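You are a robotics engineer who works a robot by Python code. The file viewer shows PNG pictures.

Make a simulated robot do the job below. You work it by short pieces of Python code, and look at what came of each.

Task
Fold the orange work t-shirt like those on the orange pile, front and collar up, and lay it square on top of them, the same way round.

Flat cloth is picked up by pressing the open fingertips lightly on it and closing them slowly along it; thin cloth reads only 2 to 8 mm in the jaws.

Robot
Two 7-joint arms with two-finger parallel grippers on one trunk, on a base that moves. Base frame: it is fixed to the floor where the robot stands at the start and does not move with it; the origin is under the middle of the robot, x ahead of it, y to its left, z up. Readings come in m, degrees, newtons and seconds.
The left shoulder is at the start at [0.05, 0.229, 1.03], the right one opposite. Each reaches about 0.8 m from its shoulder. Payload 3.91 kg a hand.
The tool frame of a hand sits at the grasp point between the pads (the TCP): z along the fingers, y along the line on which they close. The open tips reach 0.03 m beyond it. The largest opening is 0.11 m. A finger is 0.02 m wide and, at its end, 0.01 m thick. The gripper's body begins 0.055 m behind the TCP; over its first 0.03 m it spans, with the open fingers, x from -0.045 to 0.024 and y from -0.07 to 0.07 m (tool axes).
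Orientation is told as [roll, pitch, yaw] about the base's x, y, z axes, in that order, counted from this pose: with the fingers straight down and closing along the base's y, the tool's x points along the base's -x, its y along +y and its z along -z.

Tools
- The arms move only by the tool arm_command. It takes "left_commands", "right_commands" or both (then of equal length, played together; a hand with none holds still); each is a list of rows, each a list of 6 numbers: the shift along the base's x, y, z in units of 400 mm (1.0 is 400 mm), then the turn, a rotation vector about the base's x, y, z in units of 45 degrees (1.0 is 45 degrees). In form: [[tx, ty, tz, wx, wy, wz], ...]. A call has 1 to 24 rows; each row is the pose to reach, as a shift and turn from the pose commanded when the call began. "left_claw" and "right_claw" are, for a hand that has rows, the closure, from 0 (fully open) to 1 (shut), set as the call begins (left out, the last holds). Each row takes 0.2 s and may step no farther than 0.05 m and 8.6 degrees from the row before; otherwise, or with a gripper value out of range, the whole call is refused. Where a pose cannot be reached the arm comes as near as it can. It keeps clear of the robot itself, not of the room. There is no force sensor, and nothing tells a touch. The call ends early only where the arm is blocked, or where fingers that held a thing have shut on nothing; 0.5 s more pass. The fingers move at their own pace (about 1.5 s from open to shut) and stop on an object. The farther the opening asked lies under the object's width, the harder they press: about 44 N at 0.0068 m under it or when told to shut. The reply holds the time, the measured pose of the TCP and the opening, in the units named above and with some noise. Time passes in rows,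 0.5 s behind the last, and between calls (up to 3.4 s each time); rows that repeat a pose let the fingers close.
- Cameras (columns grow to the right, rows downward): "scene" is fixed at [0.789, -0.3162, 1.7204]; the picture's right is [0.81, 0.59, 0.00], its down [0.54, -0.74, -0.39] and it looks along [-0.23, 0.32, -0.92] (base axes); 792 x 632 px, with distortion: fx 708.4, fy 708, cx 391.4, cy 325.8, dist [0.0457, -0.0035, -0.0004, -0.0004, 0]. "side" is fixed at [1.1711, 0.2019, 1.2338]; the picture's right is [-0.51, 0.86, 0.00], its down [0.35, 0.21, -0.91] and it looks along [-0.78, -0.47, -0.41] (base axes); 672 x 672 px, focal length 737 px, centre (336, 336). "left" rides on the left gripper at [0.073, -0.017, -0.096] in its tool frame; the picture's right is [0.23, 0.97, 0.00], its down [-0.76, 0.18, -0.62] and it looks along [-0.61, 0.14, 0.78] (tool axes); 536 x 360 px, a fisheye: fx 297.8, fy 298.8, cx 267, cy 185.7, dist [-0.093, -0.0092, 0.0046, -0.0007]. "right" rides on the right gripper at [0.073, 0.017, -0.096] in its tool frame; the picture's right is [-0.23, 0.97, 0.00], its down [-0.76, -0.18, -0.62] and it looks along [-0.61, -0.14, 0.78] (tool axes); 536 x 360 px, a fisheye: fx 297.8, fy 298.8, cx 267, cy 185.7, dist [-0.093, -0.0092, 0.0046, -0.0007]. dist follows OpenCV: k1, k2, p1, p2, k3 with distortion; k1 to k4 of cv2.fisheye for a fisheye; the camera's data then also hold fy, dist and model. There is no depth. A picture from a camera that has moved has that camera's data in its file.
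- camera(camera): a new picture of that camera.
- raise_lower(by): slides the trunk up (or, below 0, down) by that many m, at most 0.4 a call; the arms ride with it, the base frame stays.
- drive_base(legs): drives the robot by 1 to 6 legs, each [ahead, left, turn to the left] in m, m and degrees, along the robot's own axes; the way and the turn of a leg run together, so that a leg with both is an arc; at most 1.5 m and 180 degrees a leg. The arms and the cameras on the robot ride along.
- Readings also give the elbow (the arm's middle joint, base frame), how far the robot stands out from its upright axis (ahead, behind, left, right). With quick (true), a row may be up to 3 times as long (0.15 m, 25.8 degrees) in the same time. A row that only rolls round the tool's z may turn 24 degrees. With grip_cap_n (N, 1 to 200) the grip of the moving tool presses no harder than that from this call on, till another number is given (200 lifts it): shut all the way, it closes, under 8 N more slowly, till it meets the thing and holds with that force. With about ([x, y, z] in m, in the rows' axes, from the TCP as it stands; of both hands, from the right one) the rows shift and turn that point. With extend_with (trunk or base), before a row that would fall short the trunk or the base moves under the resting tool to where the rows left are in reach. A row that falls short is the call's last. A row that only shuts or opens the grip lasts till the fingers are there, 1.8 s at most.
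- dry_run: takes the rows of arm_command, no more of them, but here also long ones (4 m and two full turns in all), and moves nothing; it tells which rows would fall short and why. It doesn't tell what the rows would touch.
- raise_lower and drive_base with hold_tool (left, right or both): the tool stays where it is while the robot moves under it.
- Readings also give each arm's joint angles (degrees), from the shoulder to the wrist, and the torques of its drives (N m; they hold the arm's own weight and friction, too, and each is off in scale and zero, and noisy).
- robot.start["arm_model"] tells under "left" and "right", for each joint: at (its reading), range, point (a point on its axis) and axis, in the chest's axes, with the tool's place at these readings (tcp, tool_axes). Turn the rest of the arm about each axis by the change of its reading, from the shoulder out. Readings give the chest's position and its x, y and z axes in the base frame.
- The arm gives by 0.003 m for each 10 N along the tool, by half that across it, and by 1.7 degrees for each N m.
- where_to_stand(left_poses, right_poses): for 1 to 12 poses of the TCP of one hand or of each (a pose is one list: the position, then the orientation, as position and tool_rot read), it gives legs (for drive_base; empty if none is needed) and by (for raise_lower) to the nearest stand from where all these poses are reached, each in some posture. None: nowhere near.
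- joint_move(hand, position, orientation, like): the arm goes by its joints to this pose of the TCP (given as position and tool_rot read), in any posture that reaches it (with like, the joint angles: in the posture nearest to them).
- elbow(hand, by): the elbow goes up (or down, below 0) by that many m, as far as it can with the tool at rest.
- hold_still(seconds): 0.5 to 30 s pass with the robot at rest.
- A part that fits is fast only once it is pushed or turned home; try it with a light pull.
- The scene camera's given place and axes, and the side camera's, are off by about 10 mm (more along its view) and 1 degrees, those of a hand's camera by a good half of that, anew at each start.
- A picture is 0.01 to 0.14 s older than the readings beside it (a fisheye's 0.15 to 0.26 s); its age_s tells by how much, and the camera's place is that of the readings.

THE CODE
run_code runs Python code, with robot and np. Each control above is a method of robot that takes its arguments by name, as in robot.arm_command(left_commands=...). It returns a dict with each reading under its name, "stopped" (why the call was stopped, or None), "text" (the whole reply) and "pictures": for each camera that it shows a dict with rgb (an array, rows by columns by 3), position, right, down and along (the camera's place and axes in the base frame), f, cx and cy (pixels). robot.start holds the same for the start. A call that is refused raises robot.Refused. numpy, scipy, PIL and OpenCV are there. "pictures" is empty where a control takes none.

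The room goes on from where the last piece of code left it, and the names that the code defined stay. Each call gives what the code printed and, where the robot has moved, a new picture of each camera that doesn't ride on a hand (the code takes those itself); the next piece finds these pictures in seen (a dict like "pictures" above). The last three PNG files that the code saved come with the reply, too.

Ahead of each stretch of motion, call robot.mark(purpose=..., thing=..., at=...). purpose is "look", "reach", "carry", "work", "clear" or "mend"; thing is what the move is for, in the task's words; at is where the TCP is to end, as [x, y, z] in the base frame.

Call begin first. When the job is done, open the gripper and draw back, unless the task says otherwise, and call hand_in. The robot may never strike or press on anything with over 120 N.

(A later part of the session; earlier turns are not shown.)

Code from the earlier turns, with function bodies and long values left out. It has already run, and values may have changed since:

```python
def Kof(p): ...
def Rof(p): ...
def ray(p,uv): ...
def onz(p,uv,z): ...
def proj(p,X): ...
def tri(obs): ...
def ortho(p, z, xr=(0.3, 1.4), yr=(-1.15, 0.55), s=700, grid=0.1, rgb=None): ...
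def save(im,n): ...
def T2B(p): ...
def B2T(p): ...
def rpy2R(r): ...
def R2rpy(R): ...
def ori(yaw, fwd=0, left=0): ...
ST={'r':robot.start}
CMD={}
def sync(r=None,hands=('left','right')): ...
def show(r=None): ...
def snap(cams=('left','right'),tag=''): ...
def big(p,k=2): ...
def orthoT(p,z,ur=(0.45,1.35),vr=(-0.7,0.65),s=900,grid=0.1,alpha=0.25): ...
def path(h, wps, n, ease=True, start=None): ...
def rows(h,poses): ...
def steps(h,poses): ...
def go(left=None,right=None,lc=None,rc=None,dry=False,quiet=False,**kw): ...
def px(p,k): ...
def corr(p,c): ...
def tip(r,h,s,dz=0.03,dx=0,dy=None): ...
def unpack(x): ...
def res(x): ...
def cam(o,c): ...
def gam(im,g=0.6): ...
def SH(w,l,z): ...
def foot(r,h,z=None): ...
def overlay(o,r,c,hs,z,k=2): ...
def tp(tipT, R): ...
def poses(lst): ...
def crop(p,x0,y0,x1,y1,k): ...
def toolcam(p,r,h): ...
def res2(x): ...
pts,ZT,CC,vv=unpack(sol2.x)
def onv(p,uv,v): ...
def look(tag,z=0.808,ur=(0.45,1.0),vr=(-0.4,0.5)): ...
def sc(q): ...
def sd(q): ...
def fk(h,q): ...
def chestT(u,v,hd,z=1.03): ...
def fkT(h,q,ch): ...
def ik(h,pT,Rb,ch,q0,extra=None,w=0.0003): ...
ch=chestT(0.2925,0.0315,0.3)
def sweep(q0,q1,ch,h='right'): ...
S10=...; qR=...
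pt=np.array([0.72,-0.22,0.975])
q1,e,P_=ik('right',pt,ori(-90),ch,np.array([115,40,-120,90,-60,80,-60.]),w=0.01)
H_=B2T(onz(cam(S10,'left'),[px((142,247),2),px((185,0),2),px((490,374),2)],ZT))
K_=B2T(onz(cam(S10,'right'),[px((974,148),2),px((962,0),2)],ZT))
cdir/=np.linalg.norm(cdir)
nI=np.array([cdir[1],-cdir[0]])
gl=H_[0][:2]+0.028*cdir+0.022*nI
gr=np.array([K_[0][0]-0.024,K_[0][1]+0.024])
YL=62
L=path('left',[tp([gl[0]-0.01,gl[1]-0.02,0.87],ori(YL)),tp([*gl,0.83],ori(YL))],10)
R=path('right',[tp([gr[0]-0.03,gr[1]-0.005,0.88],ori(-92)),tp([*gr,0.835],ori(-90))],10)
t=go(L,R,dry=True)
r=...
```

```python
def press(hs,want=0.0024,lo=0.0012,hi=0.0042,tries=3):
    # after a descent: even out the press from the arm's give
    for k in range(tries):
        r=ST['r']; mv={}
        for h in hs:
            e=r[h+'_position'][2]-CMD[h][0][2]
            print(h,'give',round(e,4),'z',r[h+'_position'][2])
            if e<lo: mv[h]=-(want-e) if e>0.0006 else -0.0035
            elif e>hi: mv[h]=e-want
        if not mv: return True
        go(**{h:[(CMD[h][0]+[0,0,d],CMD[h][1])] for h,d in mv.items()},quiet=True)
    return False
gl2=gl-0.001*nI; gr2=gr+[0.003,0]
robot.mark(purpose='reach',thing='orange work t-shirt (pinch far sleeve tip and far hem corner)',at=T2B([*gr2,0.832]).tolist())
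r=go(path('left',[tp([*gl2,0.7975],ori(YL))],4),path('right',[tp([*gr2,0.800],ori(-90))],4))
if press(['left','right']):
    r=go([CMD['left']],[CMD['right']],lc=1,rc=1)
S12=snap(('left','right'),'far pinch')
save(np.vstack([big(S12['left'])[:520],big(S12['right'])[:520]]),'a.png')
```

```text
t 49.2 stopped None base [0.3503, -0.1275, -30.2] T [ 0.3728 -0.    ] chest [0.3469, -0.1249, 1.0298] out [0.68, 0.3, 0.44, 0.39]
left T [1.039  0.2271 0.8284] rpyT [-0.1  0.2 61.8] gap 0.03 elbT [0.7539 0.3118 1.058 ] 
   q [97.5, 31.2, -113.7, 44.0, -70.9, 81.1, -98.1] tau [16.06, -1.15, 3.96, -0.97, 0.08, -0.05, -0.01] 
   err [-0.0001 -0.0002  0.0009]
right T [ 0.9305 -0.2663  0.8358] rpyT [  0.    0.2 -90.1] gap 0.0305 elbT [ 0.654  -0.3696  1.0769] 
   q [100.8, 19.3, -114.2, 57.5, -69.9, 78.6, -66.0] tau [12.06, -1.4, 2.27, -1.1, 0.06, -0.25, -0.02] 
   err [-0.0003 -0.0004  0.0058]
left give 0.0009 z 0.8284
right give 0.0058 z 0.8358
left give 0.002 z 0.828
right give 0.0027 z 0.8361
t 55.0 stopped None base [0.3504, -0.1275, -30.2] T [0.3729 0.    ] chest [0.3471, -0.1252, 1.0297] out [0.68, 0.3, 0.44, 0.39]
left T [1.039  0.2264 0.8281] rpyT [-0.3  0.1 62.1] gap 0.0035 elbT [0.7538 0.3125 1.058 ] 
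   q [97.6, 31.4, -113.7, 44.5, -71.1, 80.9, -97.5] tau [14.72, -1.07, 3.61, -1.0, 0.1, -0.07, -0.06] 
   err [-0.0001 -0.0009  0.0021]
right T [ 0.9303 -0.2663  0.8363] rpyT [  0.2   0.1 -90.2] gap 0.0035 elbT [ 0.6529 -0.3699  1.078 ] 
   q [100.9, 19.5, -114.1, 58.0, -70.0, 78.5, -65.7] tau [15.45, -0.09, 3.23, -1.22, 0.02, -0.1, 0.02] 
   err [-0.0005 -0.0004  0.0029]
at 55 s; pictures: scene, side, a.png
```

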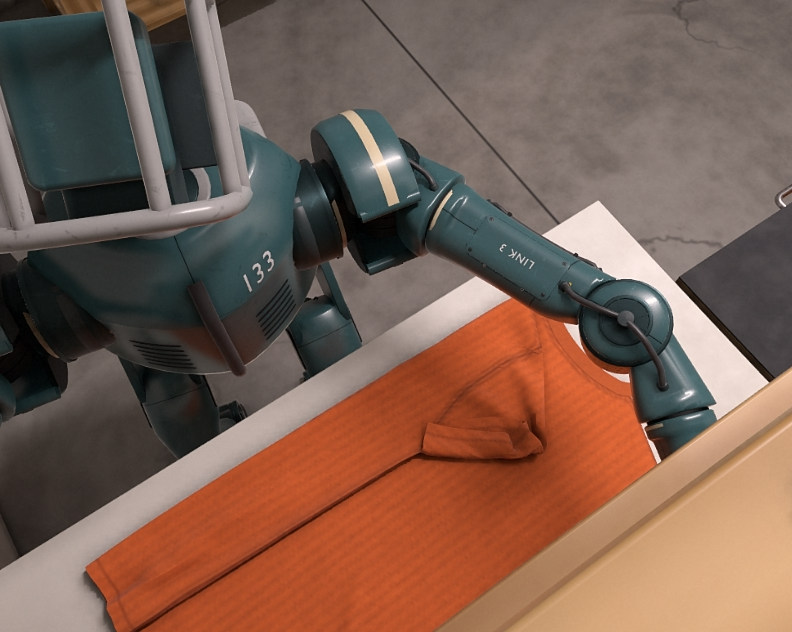

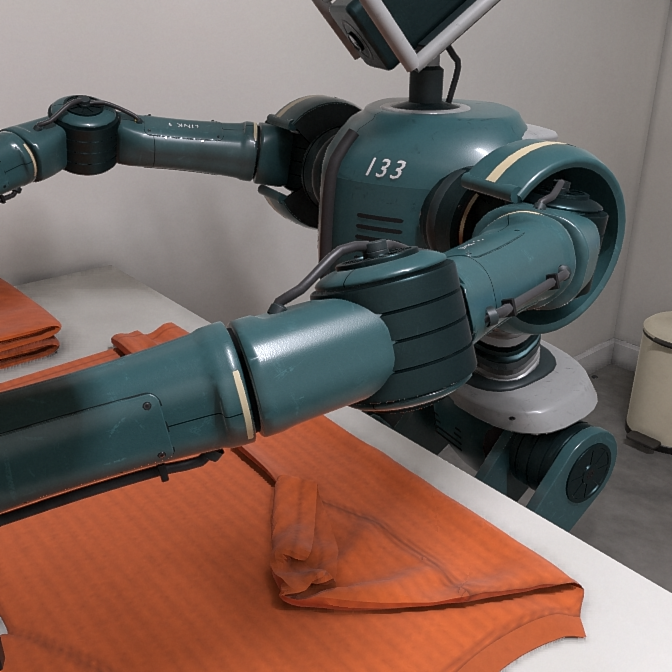

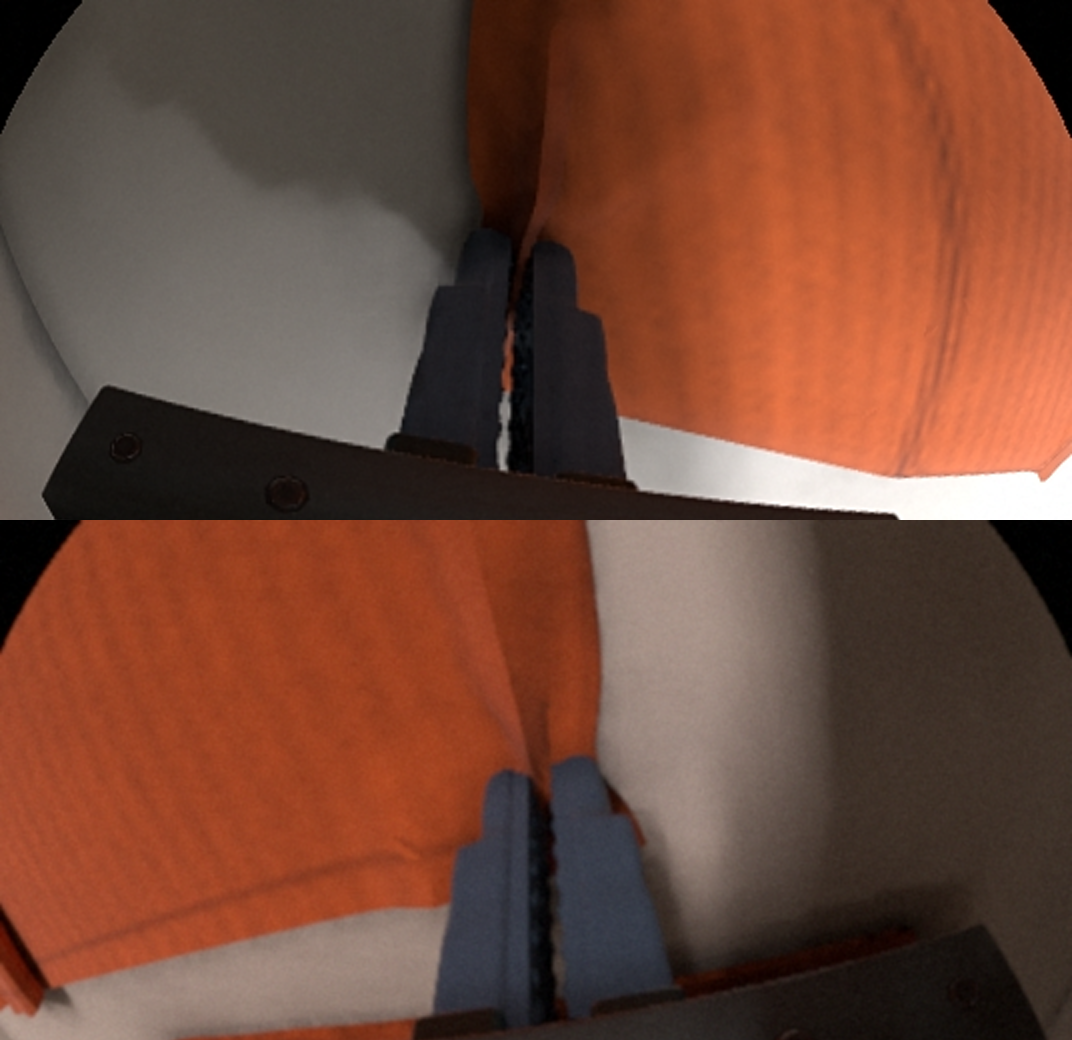

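```python
Sx=snap(('scene',),'pre fold2')
print(B2T(onz(cam(Sx,'scene'),[(86,568),(300,425),(505,294)],0.805)))
n=18; L=[];R=[]
for i in range(1,n+1):
    t=i/n; s=0.5*t+0.5*(0.5-0.5*np.cos(np.pi*t)); a=np.pi*s; c=0.5-0.5*np.cos(a)
    ul=1.039+(0.684-1.039)*c; zl=0.798+0.030*s+0.152*np.sin(a)
    ur=0.9303+(0.785-0.9303)*c; zr=0.806+0.016*s+0.062*np.sin(a)
    lean=np.interp(s,[0,0.3,0.5,0.75,1],[0,14,14,-2,-12])
    L.append(tp([ul,0.2268,zl],ori(YL+(118-YL)*c,lean))); R.append(tp([ur,-0.2663,zr],ori(-90,12*s)))
L=poses(L);R=poses(R)
print([ (round(B2T(p-0.19*Rm[:,2])[0],2),round((p-0.19*Rm[:,2])[2],2)) for p,Rm in L])
t=go(L,R,dry=True)
if 'every row' in t:
    robot.mark(purpose='work',thing='orange work t-shirt (fold the far side in)',at=L[-1][0].tolist())
    r=go(L,R)
    S13=look('fold2')
```

```text
[[ 0.5871 -0.301   0.805 ]
 [ 0.5809  0.0028  0.805 ]
 [ 0.581   0.3429  0.805 ]]
[(np.float64(1.03), np.float64(1.03)), (np.float64(1.02), np.float64(1.05)), (np.float64(1.01), np.float64(1.08)), (np.float64(0.98), np.float64(1.1)), (np.float64(0.95), np.float64(1.12)), (np.float64(0.92), np.float64(1.14)), (np.float64(0.88), np.float64(1.16)), (np.float64(0.85), np.float64(1.17)), (np.float64(0.81), np.float64(1.18)), (np.float64(0.79), np.float64(1.18)), (np.float64(0.77), np.float64(1.17)), (np.float64(0.75), np.float64(1.16)), (np.float64(0.74), np.float64(1.14)), (np.float64(0.73), np.float64(1.12)), (np.float64(0.72), np.float64(1.1)), (np.float64(0.72), np.float64(1.08)), (np.float64(0.73), np.float64(1.06)), (np.float64(0.73), np.float64(1.04))]
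left max step (np.float64(0.039810483553845685), np.float64(7.700884476297058))
right max step (np.float64(0.016767292487594915), np.float64(0.8542778663341264))
every row is in reach
t 59.0 stopped None base [0.3504, -0.1275, -30.2] T [0.3729 0.    ] chest [0.3479, -0.1255, 1.0304] out [0.5, 0.3, 0.59, 0.51]
left T [0.6901 0.2266 0.8571] rpyT [ 10.7  -5.4 117.4] gap 0.0035 elbT [0.5938 0.4941 1.0761] 
   q [125.8, 75.2, -125.8, 135.0, -73.5, 87.9, 4.0] tau [6.96, -4.2, 5.09, 0.16, 0.23, 0.02, -0.01] 
   err [-0.0001 -0.0002 -0.0002]
right T [ 0.7787 -0.2665  0.8507] rpyT [ 11.6  -0.1 -90.2] gap 0.0032 elbT [ 0.5453 -0.4784  1.123 ] 
   q [116.6, 46.1, -121.3, 114.5, -87.6, 65.7, -35.0] tau [12.59, -2.5, 5.48, -1.36, -0.07, -0.07, 0.0] 
   err [-0.     -0.0002 -0.0006]
at 59 s; pictures: scene, side, a.png, b.png
```

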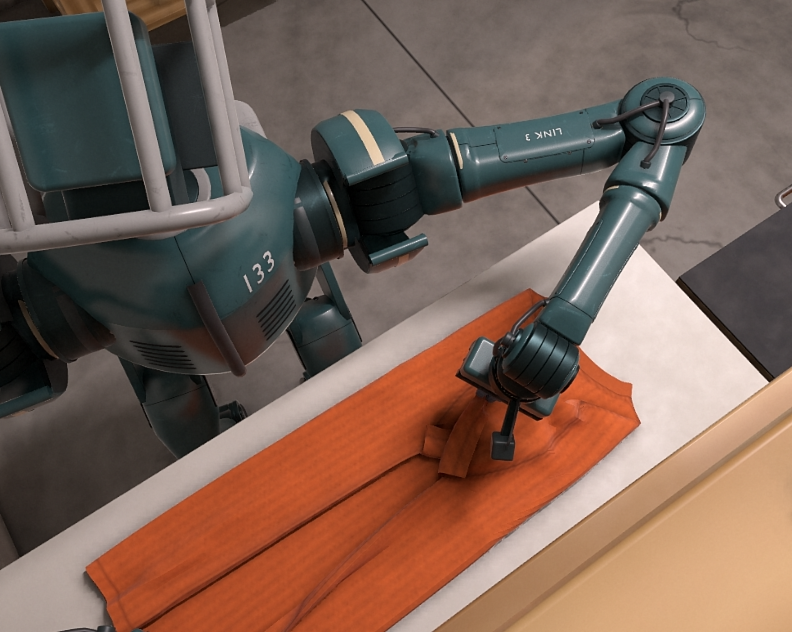

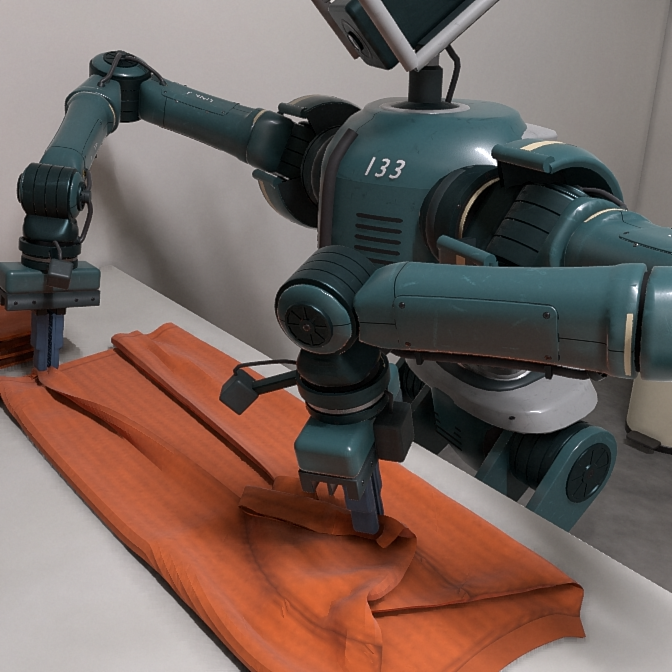

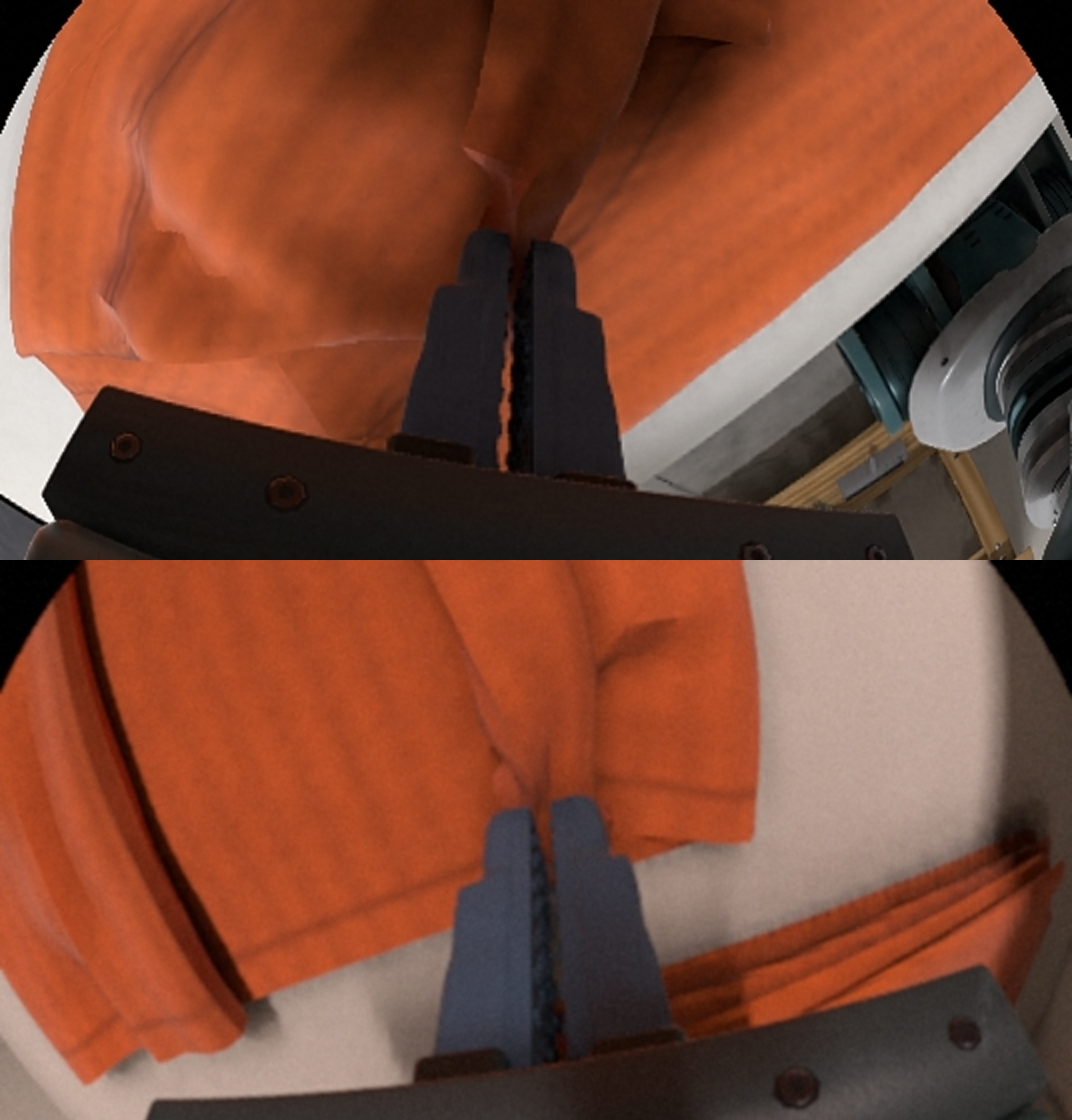

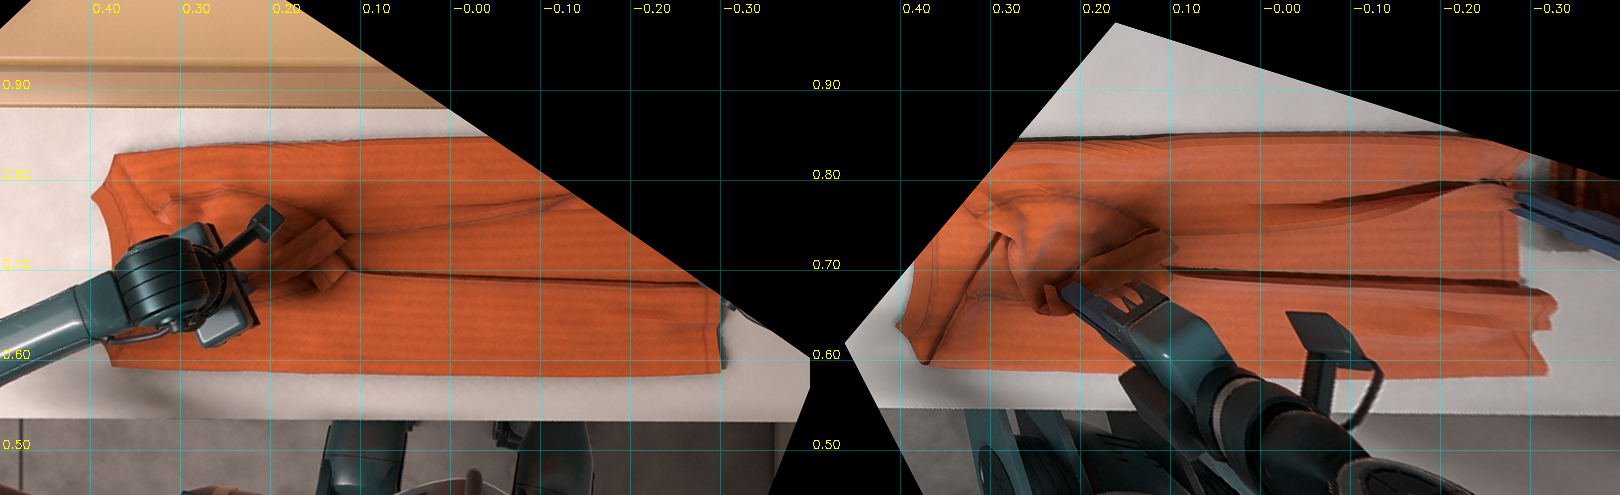

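```python
robot.mark(purpose='work',thing='orange work t-shirt (lay the far flap and sleeve flat)',at=T2B([0.672,0.224,0.85]).tolist())
r=go(path('left',[tp([0.664,0.224,0.821],ori(118,-14))],3),path('right',[tp([0.778,-0.2663,0.818],ori(-90,-2))],3),quiet=True)
S14=snap(('left','right','side'),'fold2 taut')
robot.mark(purpose='clear',thing='orange work t-shirt',at=T2B([0.70,0.12,0.95]).tolist())
L=[CMD['left']]*3+path('left',[tp([0.645,0.213,0.819],ori(118,-20)),tp([0.622,0.20,0.822],ori(118,-26)),tp([0.615,0.195,0.845],ori(116,-28))],7,ease=False)+path('left',[tp([0.69,0.12,0.93],ori(95,-10))],6,start=(T2B(tp([0.615,0.195,0.845],ori(116,-28))[0]),ori(116,-28)))
R=[CMD['right']]*3+path('right',[tp([0.755,-0.2663,0.8135],ori(-90,-4)),tp([0.725,-0.2663,0.8135],ori(-90,-5)),tp([0.71,-0.2663,0.835],ori(-90,-5))],7,ease=False)+path('right',[tp([0.70,-0.25,0.93],ori(-90,0))],6,start=(T2B(tp([0.71,-0.2663,0.835],ori(-90,-5))[0]),ori(-90,-5)))
t=go(L,R,dry=True)
if 'every row' in t:
    r=go(L,R,lc=1-0.04/0.11,rc=1-0.045/0.11)
    S15=look('rel2')
save(crop(S14['side'],0,300,620,672,2),'c.png')
```

```text
left max step (np.float64(0.027757146738634757), np.float64(5.748485730240655))
right max step (np.float64(0.02027536478337644), np.float64(1.0416666666666667))
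every row is in reach
t 64.8 stopped None base [0.3504, -0.1275, -30.2] T [0.3729 0.    ] chest [0.3475, -0.1255, 1.0306] out [0.43, 0.3, 0.52, 0.52]
left T [0.6951 0.119  0.9594] rpyT [10.1 -1.1 94.8] gap 0.0405 elbT [0.669  0.4128 1.15  ] 
   q [126.2, 51.3, -105.6, 126.7, -54.4, 89.4, -3.3] tau [8.14, -2.02, 4.76, -1.72, 0.16, -0.12, 0.0] 
   err [-0.0001 -0.001  -0.0001]
right T [ 0.6993 -0.2502  0.9598] rpyT [  0.1  -0.2 -89.8] gap 0.0447 elbT [ 0.5083 -0.4814  1.165 ] 
   q [130.2, 48.8, -113.1, 119.3, -63.9, 85.5, -36.2] tau [10.85, -2.33, 4.61, -2.28, 0.05, -0.02, 0.03] 
   err [-0.0007 -0.0002 -0.0002]
at 65 s; pictures: scene, side, a.png, b.png, c.png
```

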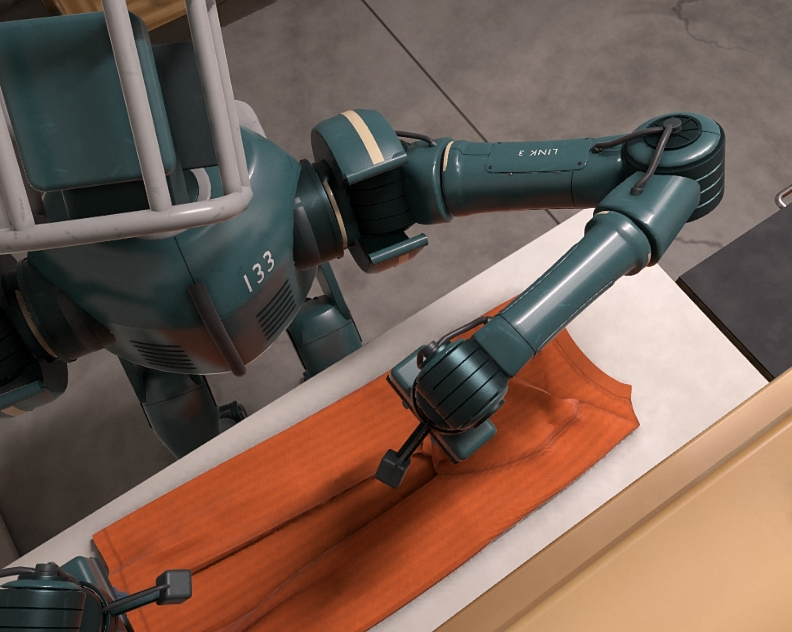

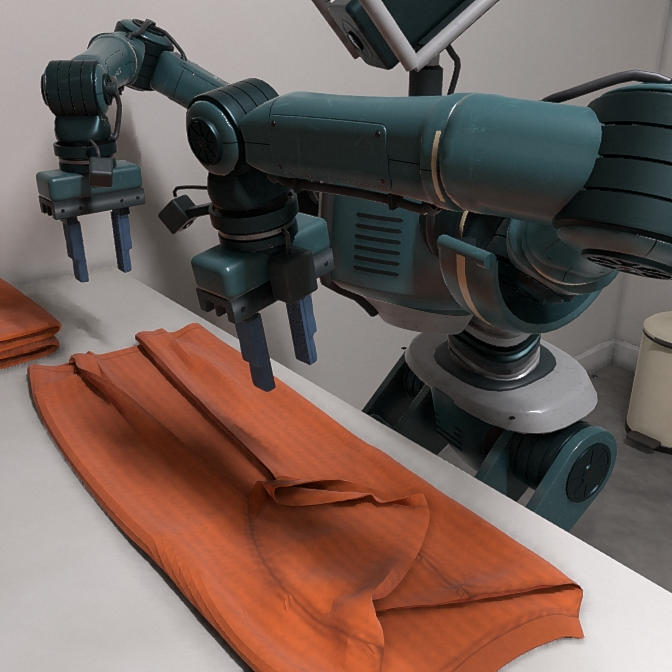

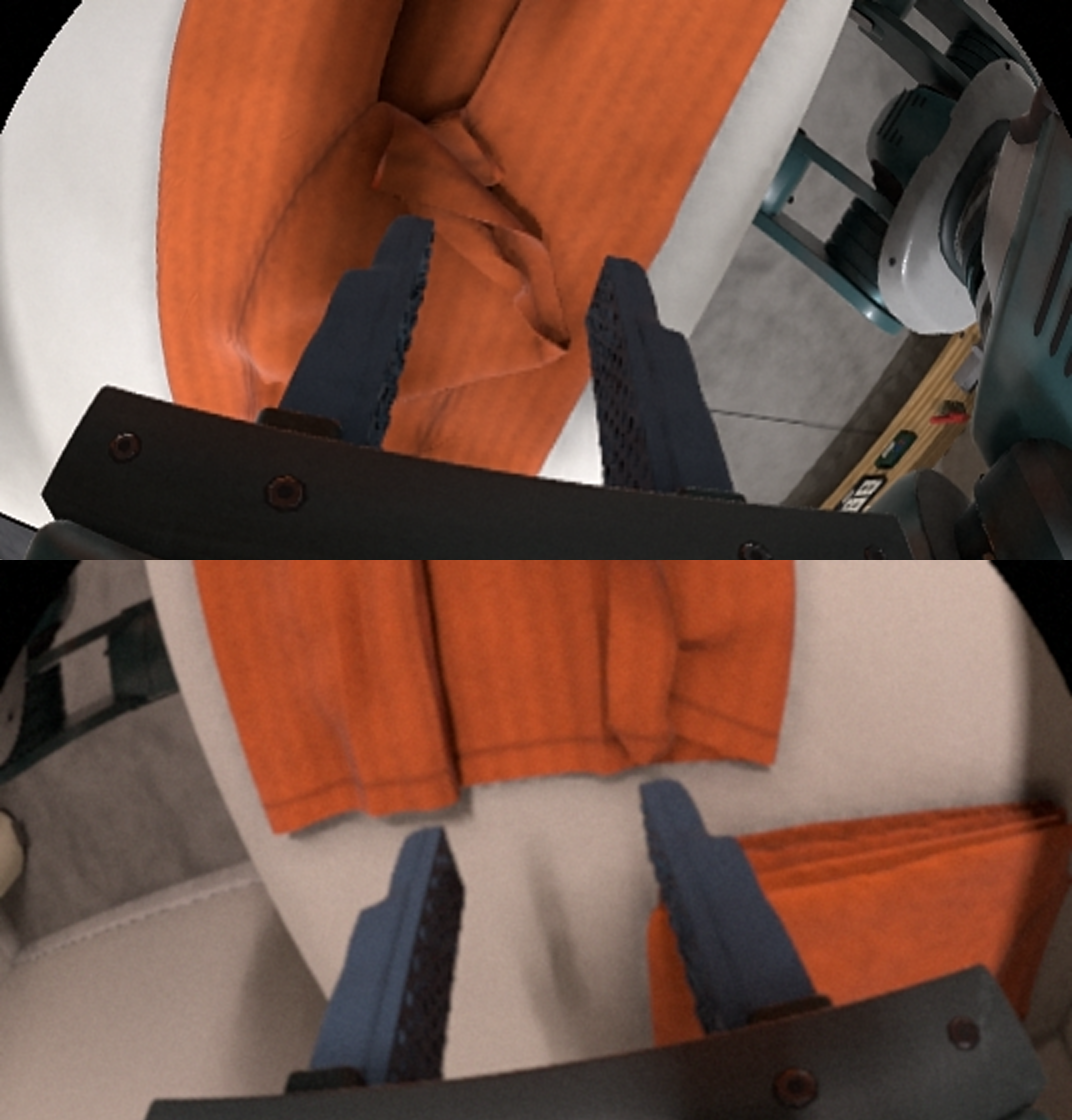

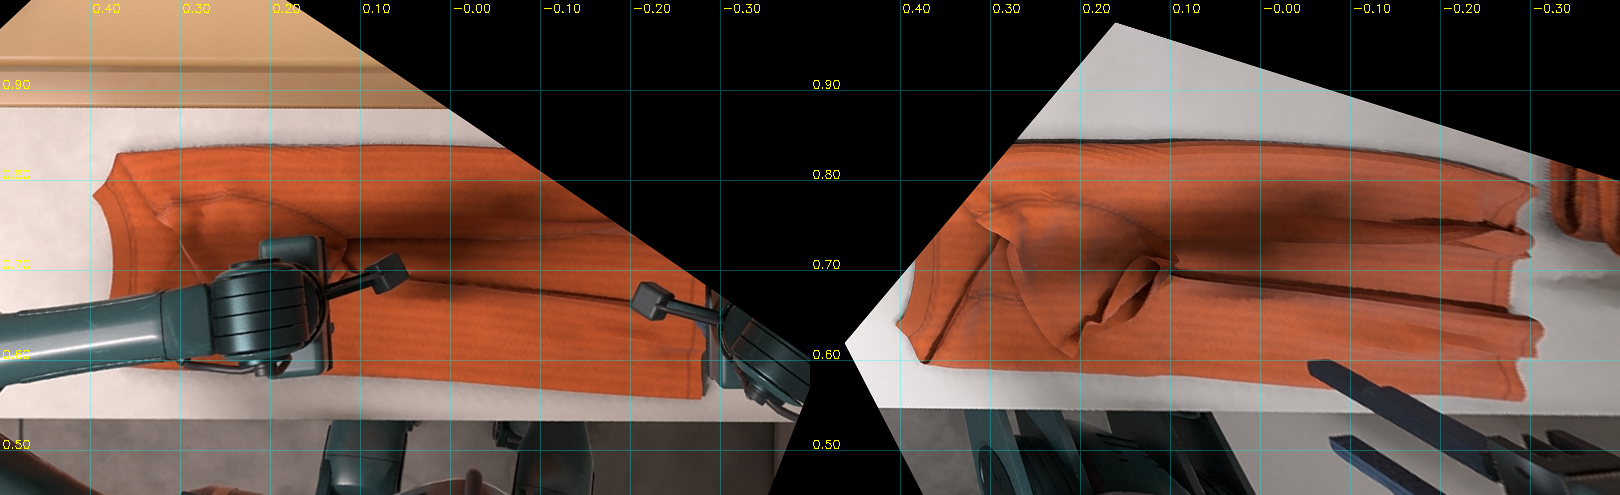

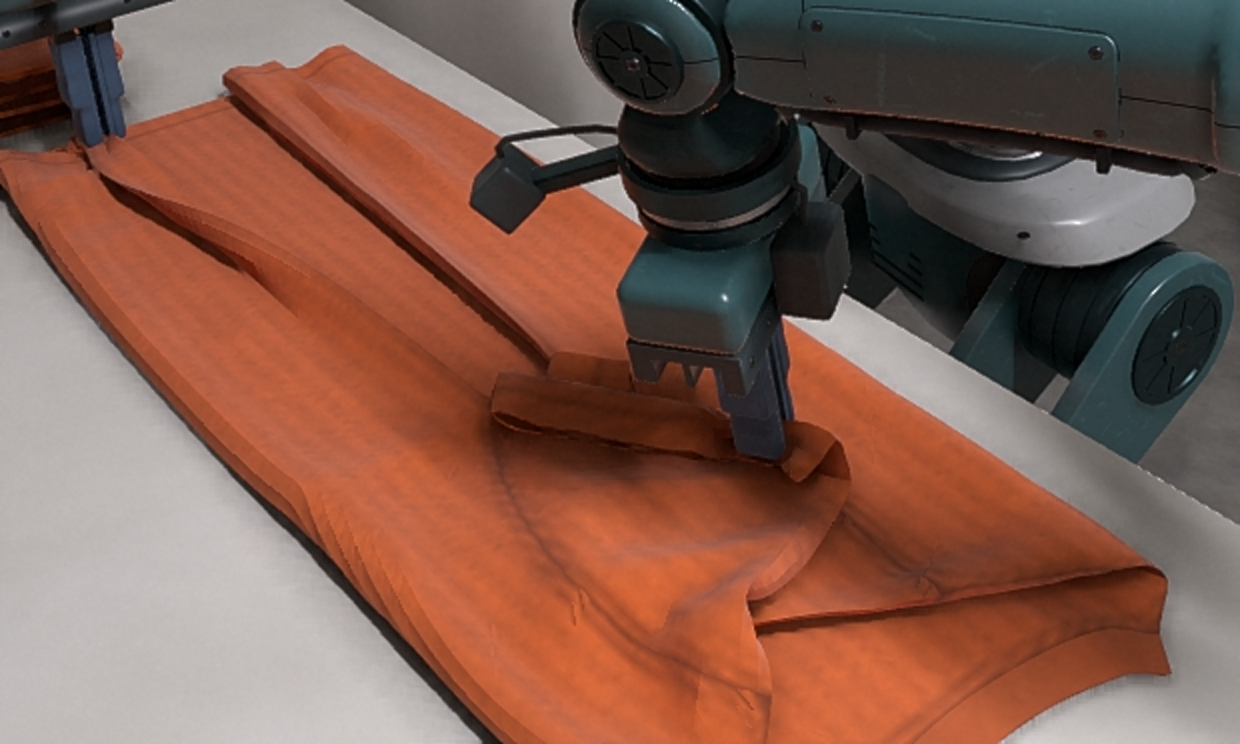

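```python
save(np.hstack([orthoT(cam(S15,c),0.805,ur=(0.52,0.88),vr=(-0.34,-0.08),s=2000,grid=0.02) for c in ('right','side','scene')]),'a.png')
save(crop(S15['side'],0,300,280,480,5),'b.png')
save(np.vstack([big(S14['right'],3)[:700],big(S15['right'],3)[:500]]),'c.png')
```

```text
at 65 s; pictures: a.png, b.png, c.png
```

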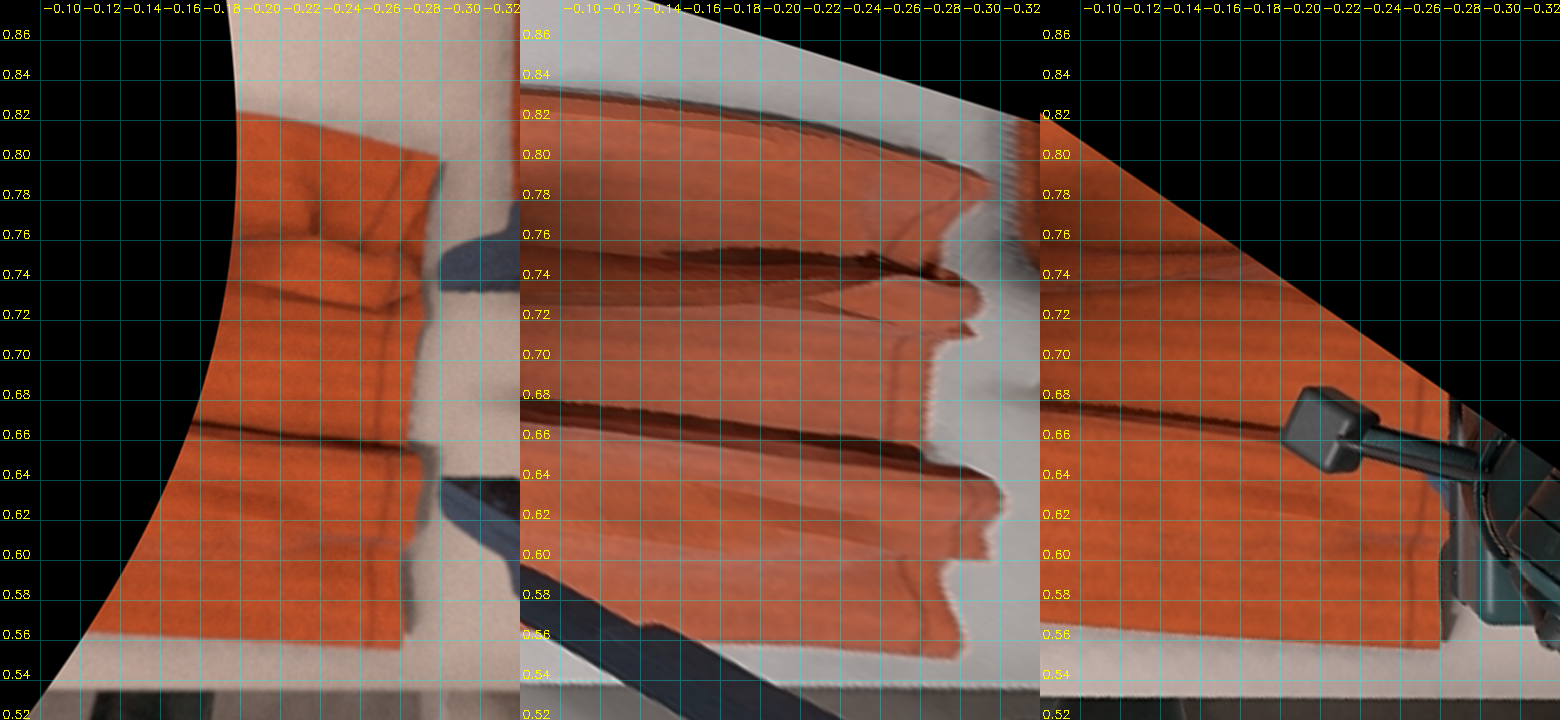

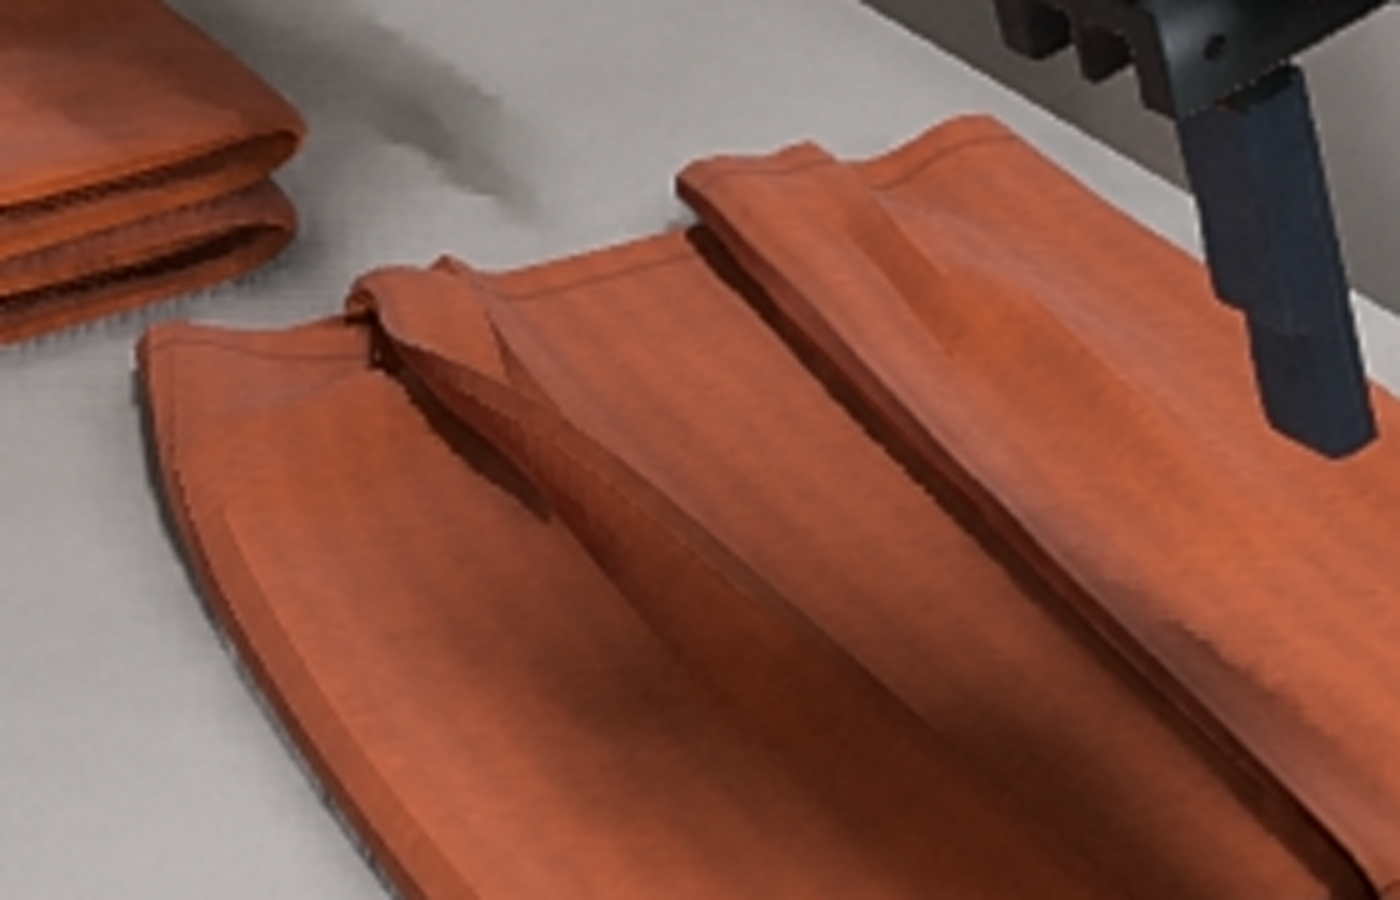

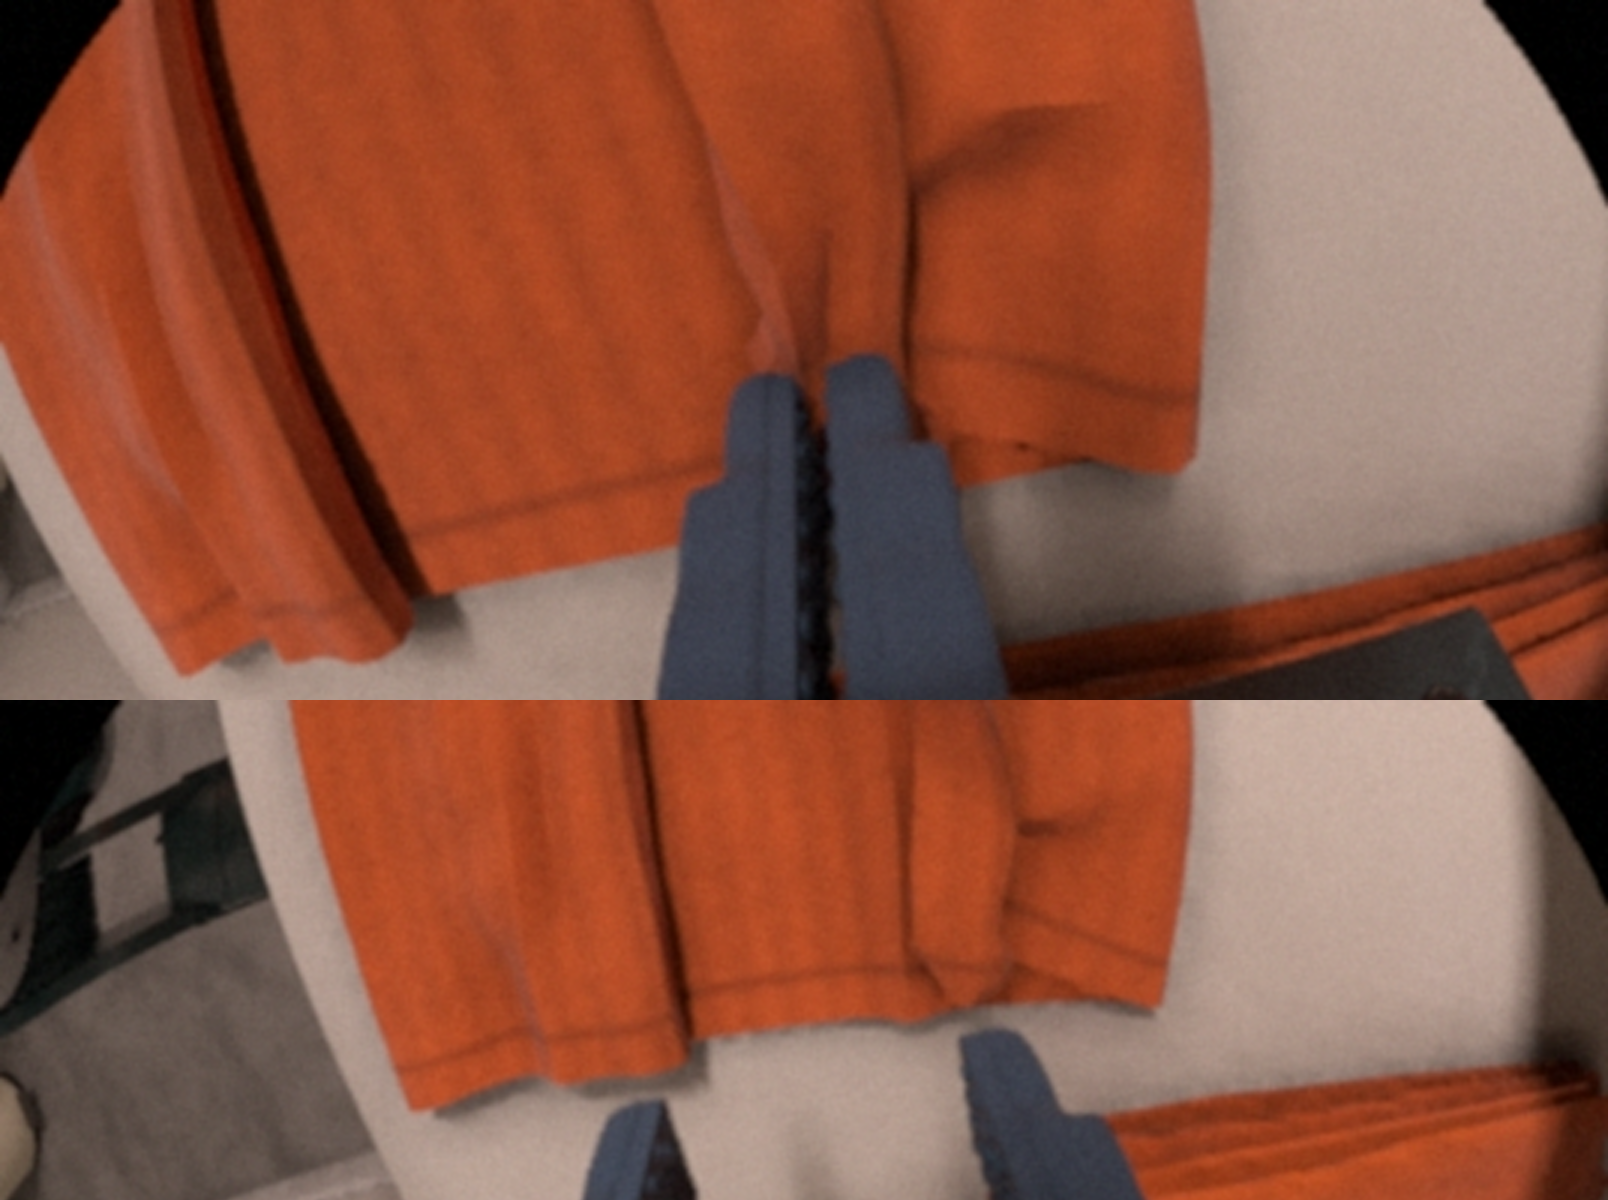

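```python
r=ST['r']
def track(h,seq,q0,label=''):
    q=np.array(q0,float)
    for ch_,pt,Rb in seq:
        p,_=tp(pt,Rb); q,e,P_=ik(h,p,Rb,ch_,q,w=0.003)
        print(label,h,np.round(pt,3),q.round(0),'err',round(e,4),'elb',P_[3].round(3),'wr',P_[5].round(3))
    return q
c0=chestT(0.32,-0.02,-15); c1=chestT(0.32,0.18,-15)
for h,u0,u1,y in (('left',0.778,0.814,180),('right',0.585,0.609,-180)):
    track(h,[(c0,[u0-0.04,-0.15,0.9],ori(y*0.75)),(c0,[u0,-0.26,0.805],ori(y)),(c0,[(u0+u1)/2,-0.16,0.9],ori(y,0,15)),(c0,[u1,-0.06,0.99],ori(y,0,30)),(c1,[u1,0.14,0.99],ori(y,0,30)),(c1,[u1,0.24,0.90],ori(y,0,20)),(c1,[u1,0.326,0.825],ori(y,0,10)),(c1,[u1,0.36,0.86],ori(y,0,20)),(c1,[u1,0.07,0.81],ori(y))],r[h+'_joint angles'])
```

```text
left [ 0.738 -0.15   0.9  ] [ 120.    8. -112.   88.  -58.   77.   40.] err 0.0 elb [0.696 0.142 1.18 ] wr [ 0.738 -0.15   1.12 ]
 left [ 0.778 -0.26   0.805] [ 105.  -16. -120.   50.  -57.   75.   73.] err 0.0 elb [0.677 0.015 1.094] wr [ 0.778 -0.26   1.025]
 left [ 0.796 -0.16   0.9  ] [ 117.   -9. -121.   58.  -54.   93.   70.] err 0.0 elb [0.678 0.056 1.158] wr [ 0.796 -0.217  1.113]
 left [ 0.814 -0.06   0.99 ] [ 126.   -3. -124.   60.  -55.  110.   62.] err 0.0 elb [0.667 0.091 1.202] wr [ 0.814 -0.17   1.181]
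 left [0.814 0.14  0.99 ] [ 126.   -3. -124.   60.  -55.  110.   62.] err 0.0 elb [0.667 0.291 1.202] wr [0.814 0.03  1.181]
 left [0.814 0.24  0.9  ] [ 127.   22. -128.   92.  -62.   89.   68.] err 0.0 elb [0.687 0.422 1.197] wr [0.814 0.165 1.107]
 left [0.814 0.326 0.825] [ 126.   42. -136.  106.  -73.   75.   65.] err 0.0 elb [0.674 0.527 1.158] wr [0.814 0.288 1.042]
 left [0.814 0.36  0.86 ] [ 131.   40. -138.  105.  -73.   84.   64.] err 0.0 elb [0.666 0.521 1.179] wr [0.814 0.285 1.067]
 left [0.814 0.07  0.81 ] [ 110.    8. -121.   78.  -62.   69.   74.] err 0.0 elb [0.718 0.337 1.129] wr [0.814 0.07  1.03 ]
 right [ 0.545 -0.15   0.9  ] [ 140.   24. -113.  134.  -53.   62.   31.] err 0.0 elb [ 0.465 -0.41   1.249] wr [ 0.545 -0.15   1.12 ]
 right [ 0.585 -0.26   0.805] [ 136.   34. -141.  134.  -73.   51.   62.] err 0.0 elb [ 0.457 -0.461  1.208] wr [ 0.585 -0.26   1.025]
 right [ 0.597 -0.16   0.9  ] [ 137.   34. -121.  128.  -51.   55.   58.] err 0.0 elb [ 0.451 -0.458  1.217] wr [ 0.597 -0.217  1.112]
 right [ 0.609 -0.06   0.99 ] [ 135.   29. -106.  119.  -37.   52.   59.] err 0.0 elb [ 0.471 -0.434  1.225] wr [ 0.609 -0.17   1.18 ]
 right [0.609 0.14  0.99 ] [ 135.   29. -106.  119.  -37.   52.   59.] err 0.0 elb [ 0.471 -0.234  1.225] wr [0.609 0.03  1.18 ]
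 right [0.609 0.24  0.9  ] [ 135.   -1. -111.  111.  -42.   41.   72.] err 0.0 elb [ 0.531 -0.091  1.245] wr [0.609 0.165 1.107]
 right [0.609 0.326 0.825] [ 118.  -22. -105.   91.  -62.   56.   89.] err 0.0 elb [0.586 0.011 1.156] wr [0.609 0.288 1.042]
 right [0.609 0.36  0.86 ] [ 117.  -20. -101.   92.  -63.   51.   89.] err 0.0 elb [ 0.587 -0.001  1.158] wr [0.609 0.285 1.067]
 right [0.609 0.07  0.81 ] [ 125.   13. -121.  123.  -69.   55.   79.] err 0.0 elb [ 0.544 -0.172  1.196] wr [0.609 0.07  1.03 ]
at 65 s; pictures: none, as the robot has not moved
```

```python
def leg_to(u,v,hd):
    r=ST['r']; x,y,h=r['robot x, y, heading']; d=T2B([u,v,0])[:2]-[x,y]; dh=(hd-20)-h; th=np.radians(dh); a=np.radians(h)+th/2
    k=1 if abs(th)<1e-6 else (th/2)/np.sin(th/2)
    return [float(k*(np.cos(a)*d[0]+np.sin(a)*d[1])),float(k*(-np.sin(a)*d[0]+np.cos(a)*d[1])),float(dh)]
gl=np.array([0.779,-0.266]);gr=np.array([0.586,-0.254])
robot.mark(purpose='reach',thing='orange work t-shirt (both hem corners)',at=T2B([*gr,0.87]).tolist())
lg=leg_to(0.32,-0.02,-15);print(lg)
r=robot.drive_base(legs=[lg]);ST['r']=r;sync();show()
L=path('left',[tp([0.76,-0.19,0.905],ori(160)),tp([gl[0],gl[1]+0.006,0.865],ori(174)),tp([*gl,0.84],ori(176))],16)
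R=path('right',[tp([0.595,-0.26,0.89],ori(-170)),tp([*gr,0.845],ori(-184))],16)
t=go(L,R,dry=True)
if 'every row' in t:
    r=go(L,R,lc=1-0.040/0.11,rc=1-0.040/0.11)
    S16=snap(('left','right','side'),'hem pre')
    save(np.vstack([overlay(S16,r,'left',['left'],0.805)[:520],overlay(S16,r,'right',['right'],0.81)[:520]]),'a.png')
```

```text
[-0.04724618146879416, -0.031094192601596283, -4.800000000000001]
t 66.2 stopped None base [0.296, -0.1269, -34.9] T [ 0.3216 -0.018 ] chest [0.2917, -0.1262, 1.0305] out [0.43, 0.3, 0.52, 0.52]
left T [0.6518 0.0724 0.9599] rpyT [10.1 -1.1 90.1] gap 0.0405 elbT [0.6495 0.3674 1.149 ] 
   q [126.2, 51.3, -105.5, 126.6, -54.3, 89.5, -3.4] tau [8.4, -2.3, 4.8, -2.09, 0.15, -0.03, -0.06] 
   err [0. 0. 0.]
right T [ 0.6252 -0.296   0.9601] rpyT [  0.1  -0.2 -94.5] gap 0.0447 elbT [ 0.4156 -0.5106  1.1648] 
   q [130.2, 48.8, -113.0, 119.3, -63.8, 85.6, -36.2] tau [11.03, -3.31, 4.93, -2.06, 0.12, 0.08, -0.03] 
   err [0. 0. 0.]
left max step (np.float64(0.03479825420822328), np.float64(7.131160362883632))
right max step (np.float64(0.015970622167272176), np.float64(7.1620574691734875))
every row is in reach
t 70.1 stopped None base [0.2957, -0.1269, -34.9] T [ 0.3213 -0.0181] chest [0.2913, -0.1262, 1.0303] out [0.61, 0.3, 0.3, 0.5]
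left T [ 0.7785 -0.2664  0.87  ] rpyT [ -0.2   0.  176.2] gap 0.0405 elbT [0.6644 0.0078 1.1049] 
   q [106.9, -18.2, -118.7, 45.3, -54.2, 79.3, 66.9] tau [14.27, 2.23, 3.43, -2.99, 0.06, -0.04, 0.02] 
   err [-0.0005 -0.0004  0.    ]
right T [ 0.5858 -0.2542  0.8748] rpyT [  0.   -0.2 176.2] gap 0.0398 elbT [ 0.4406 -0.4909  1.1781] 
   q [130.6, 42.0, -126.1, 132.5, -71.3, 66.7, 65.9] tau [10.29, -2.07, 4.16, -1.21, 0.12, 0.09, 0.0] 
   err [-0.0002 -0.0002 -0.0002]
at 70 s; pictures: scene, side, a.png
```

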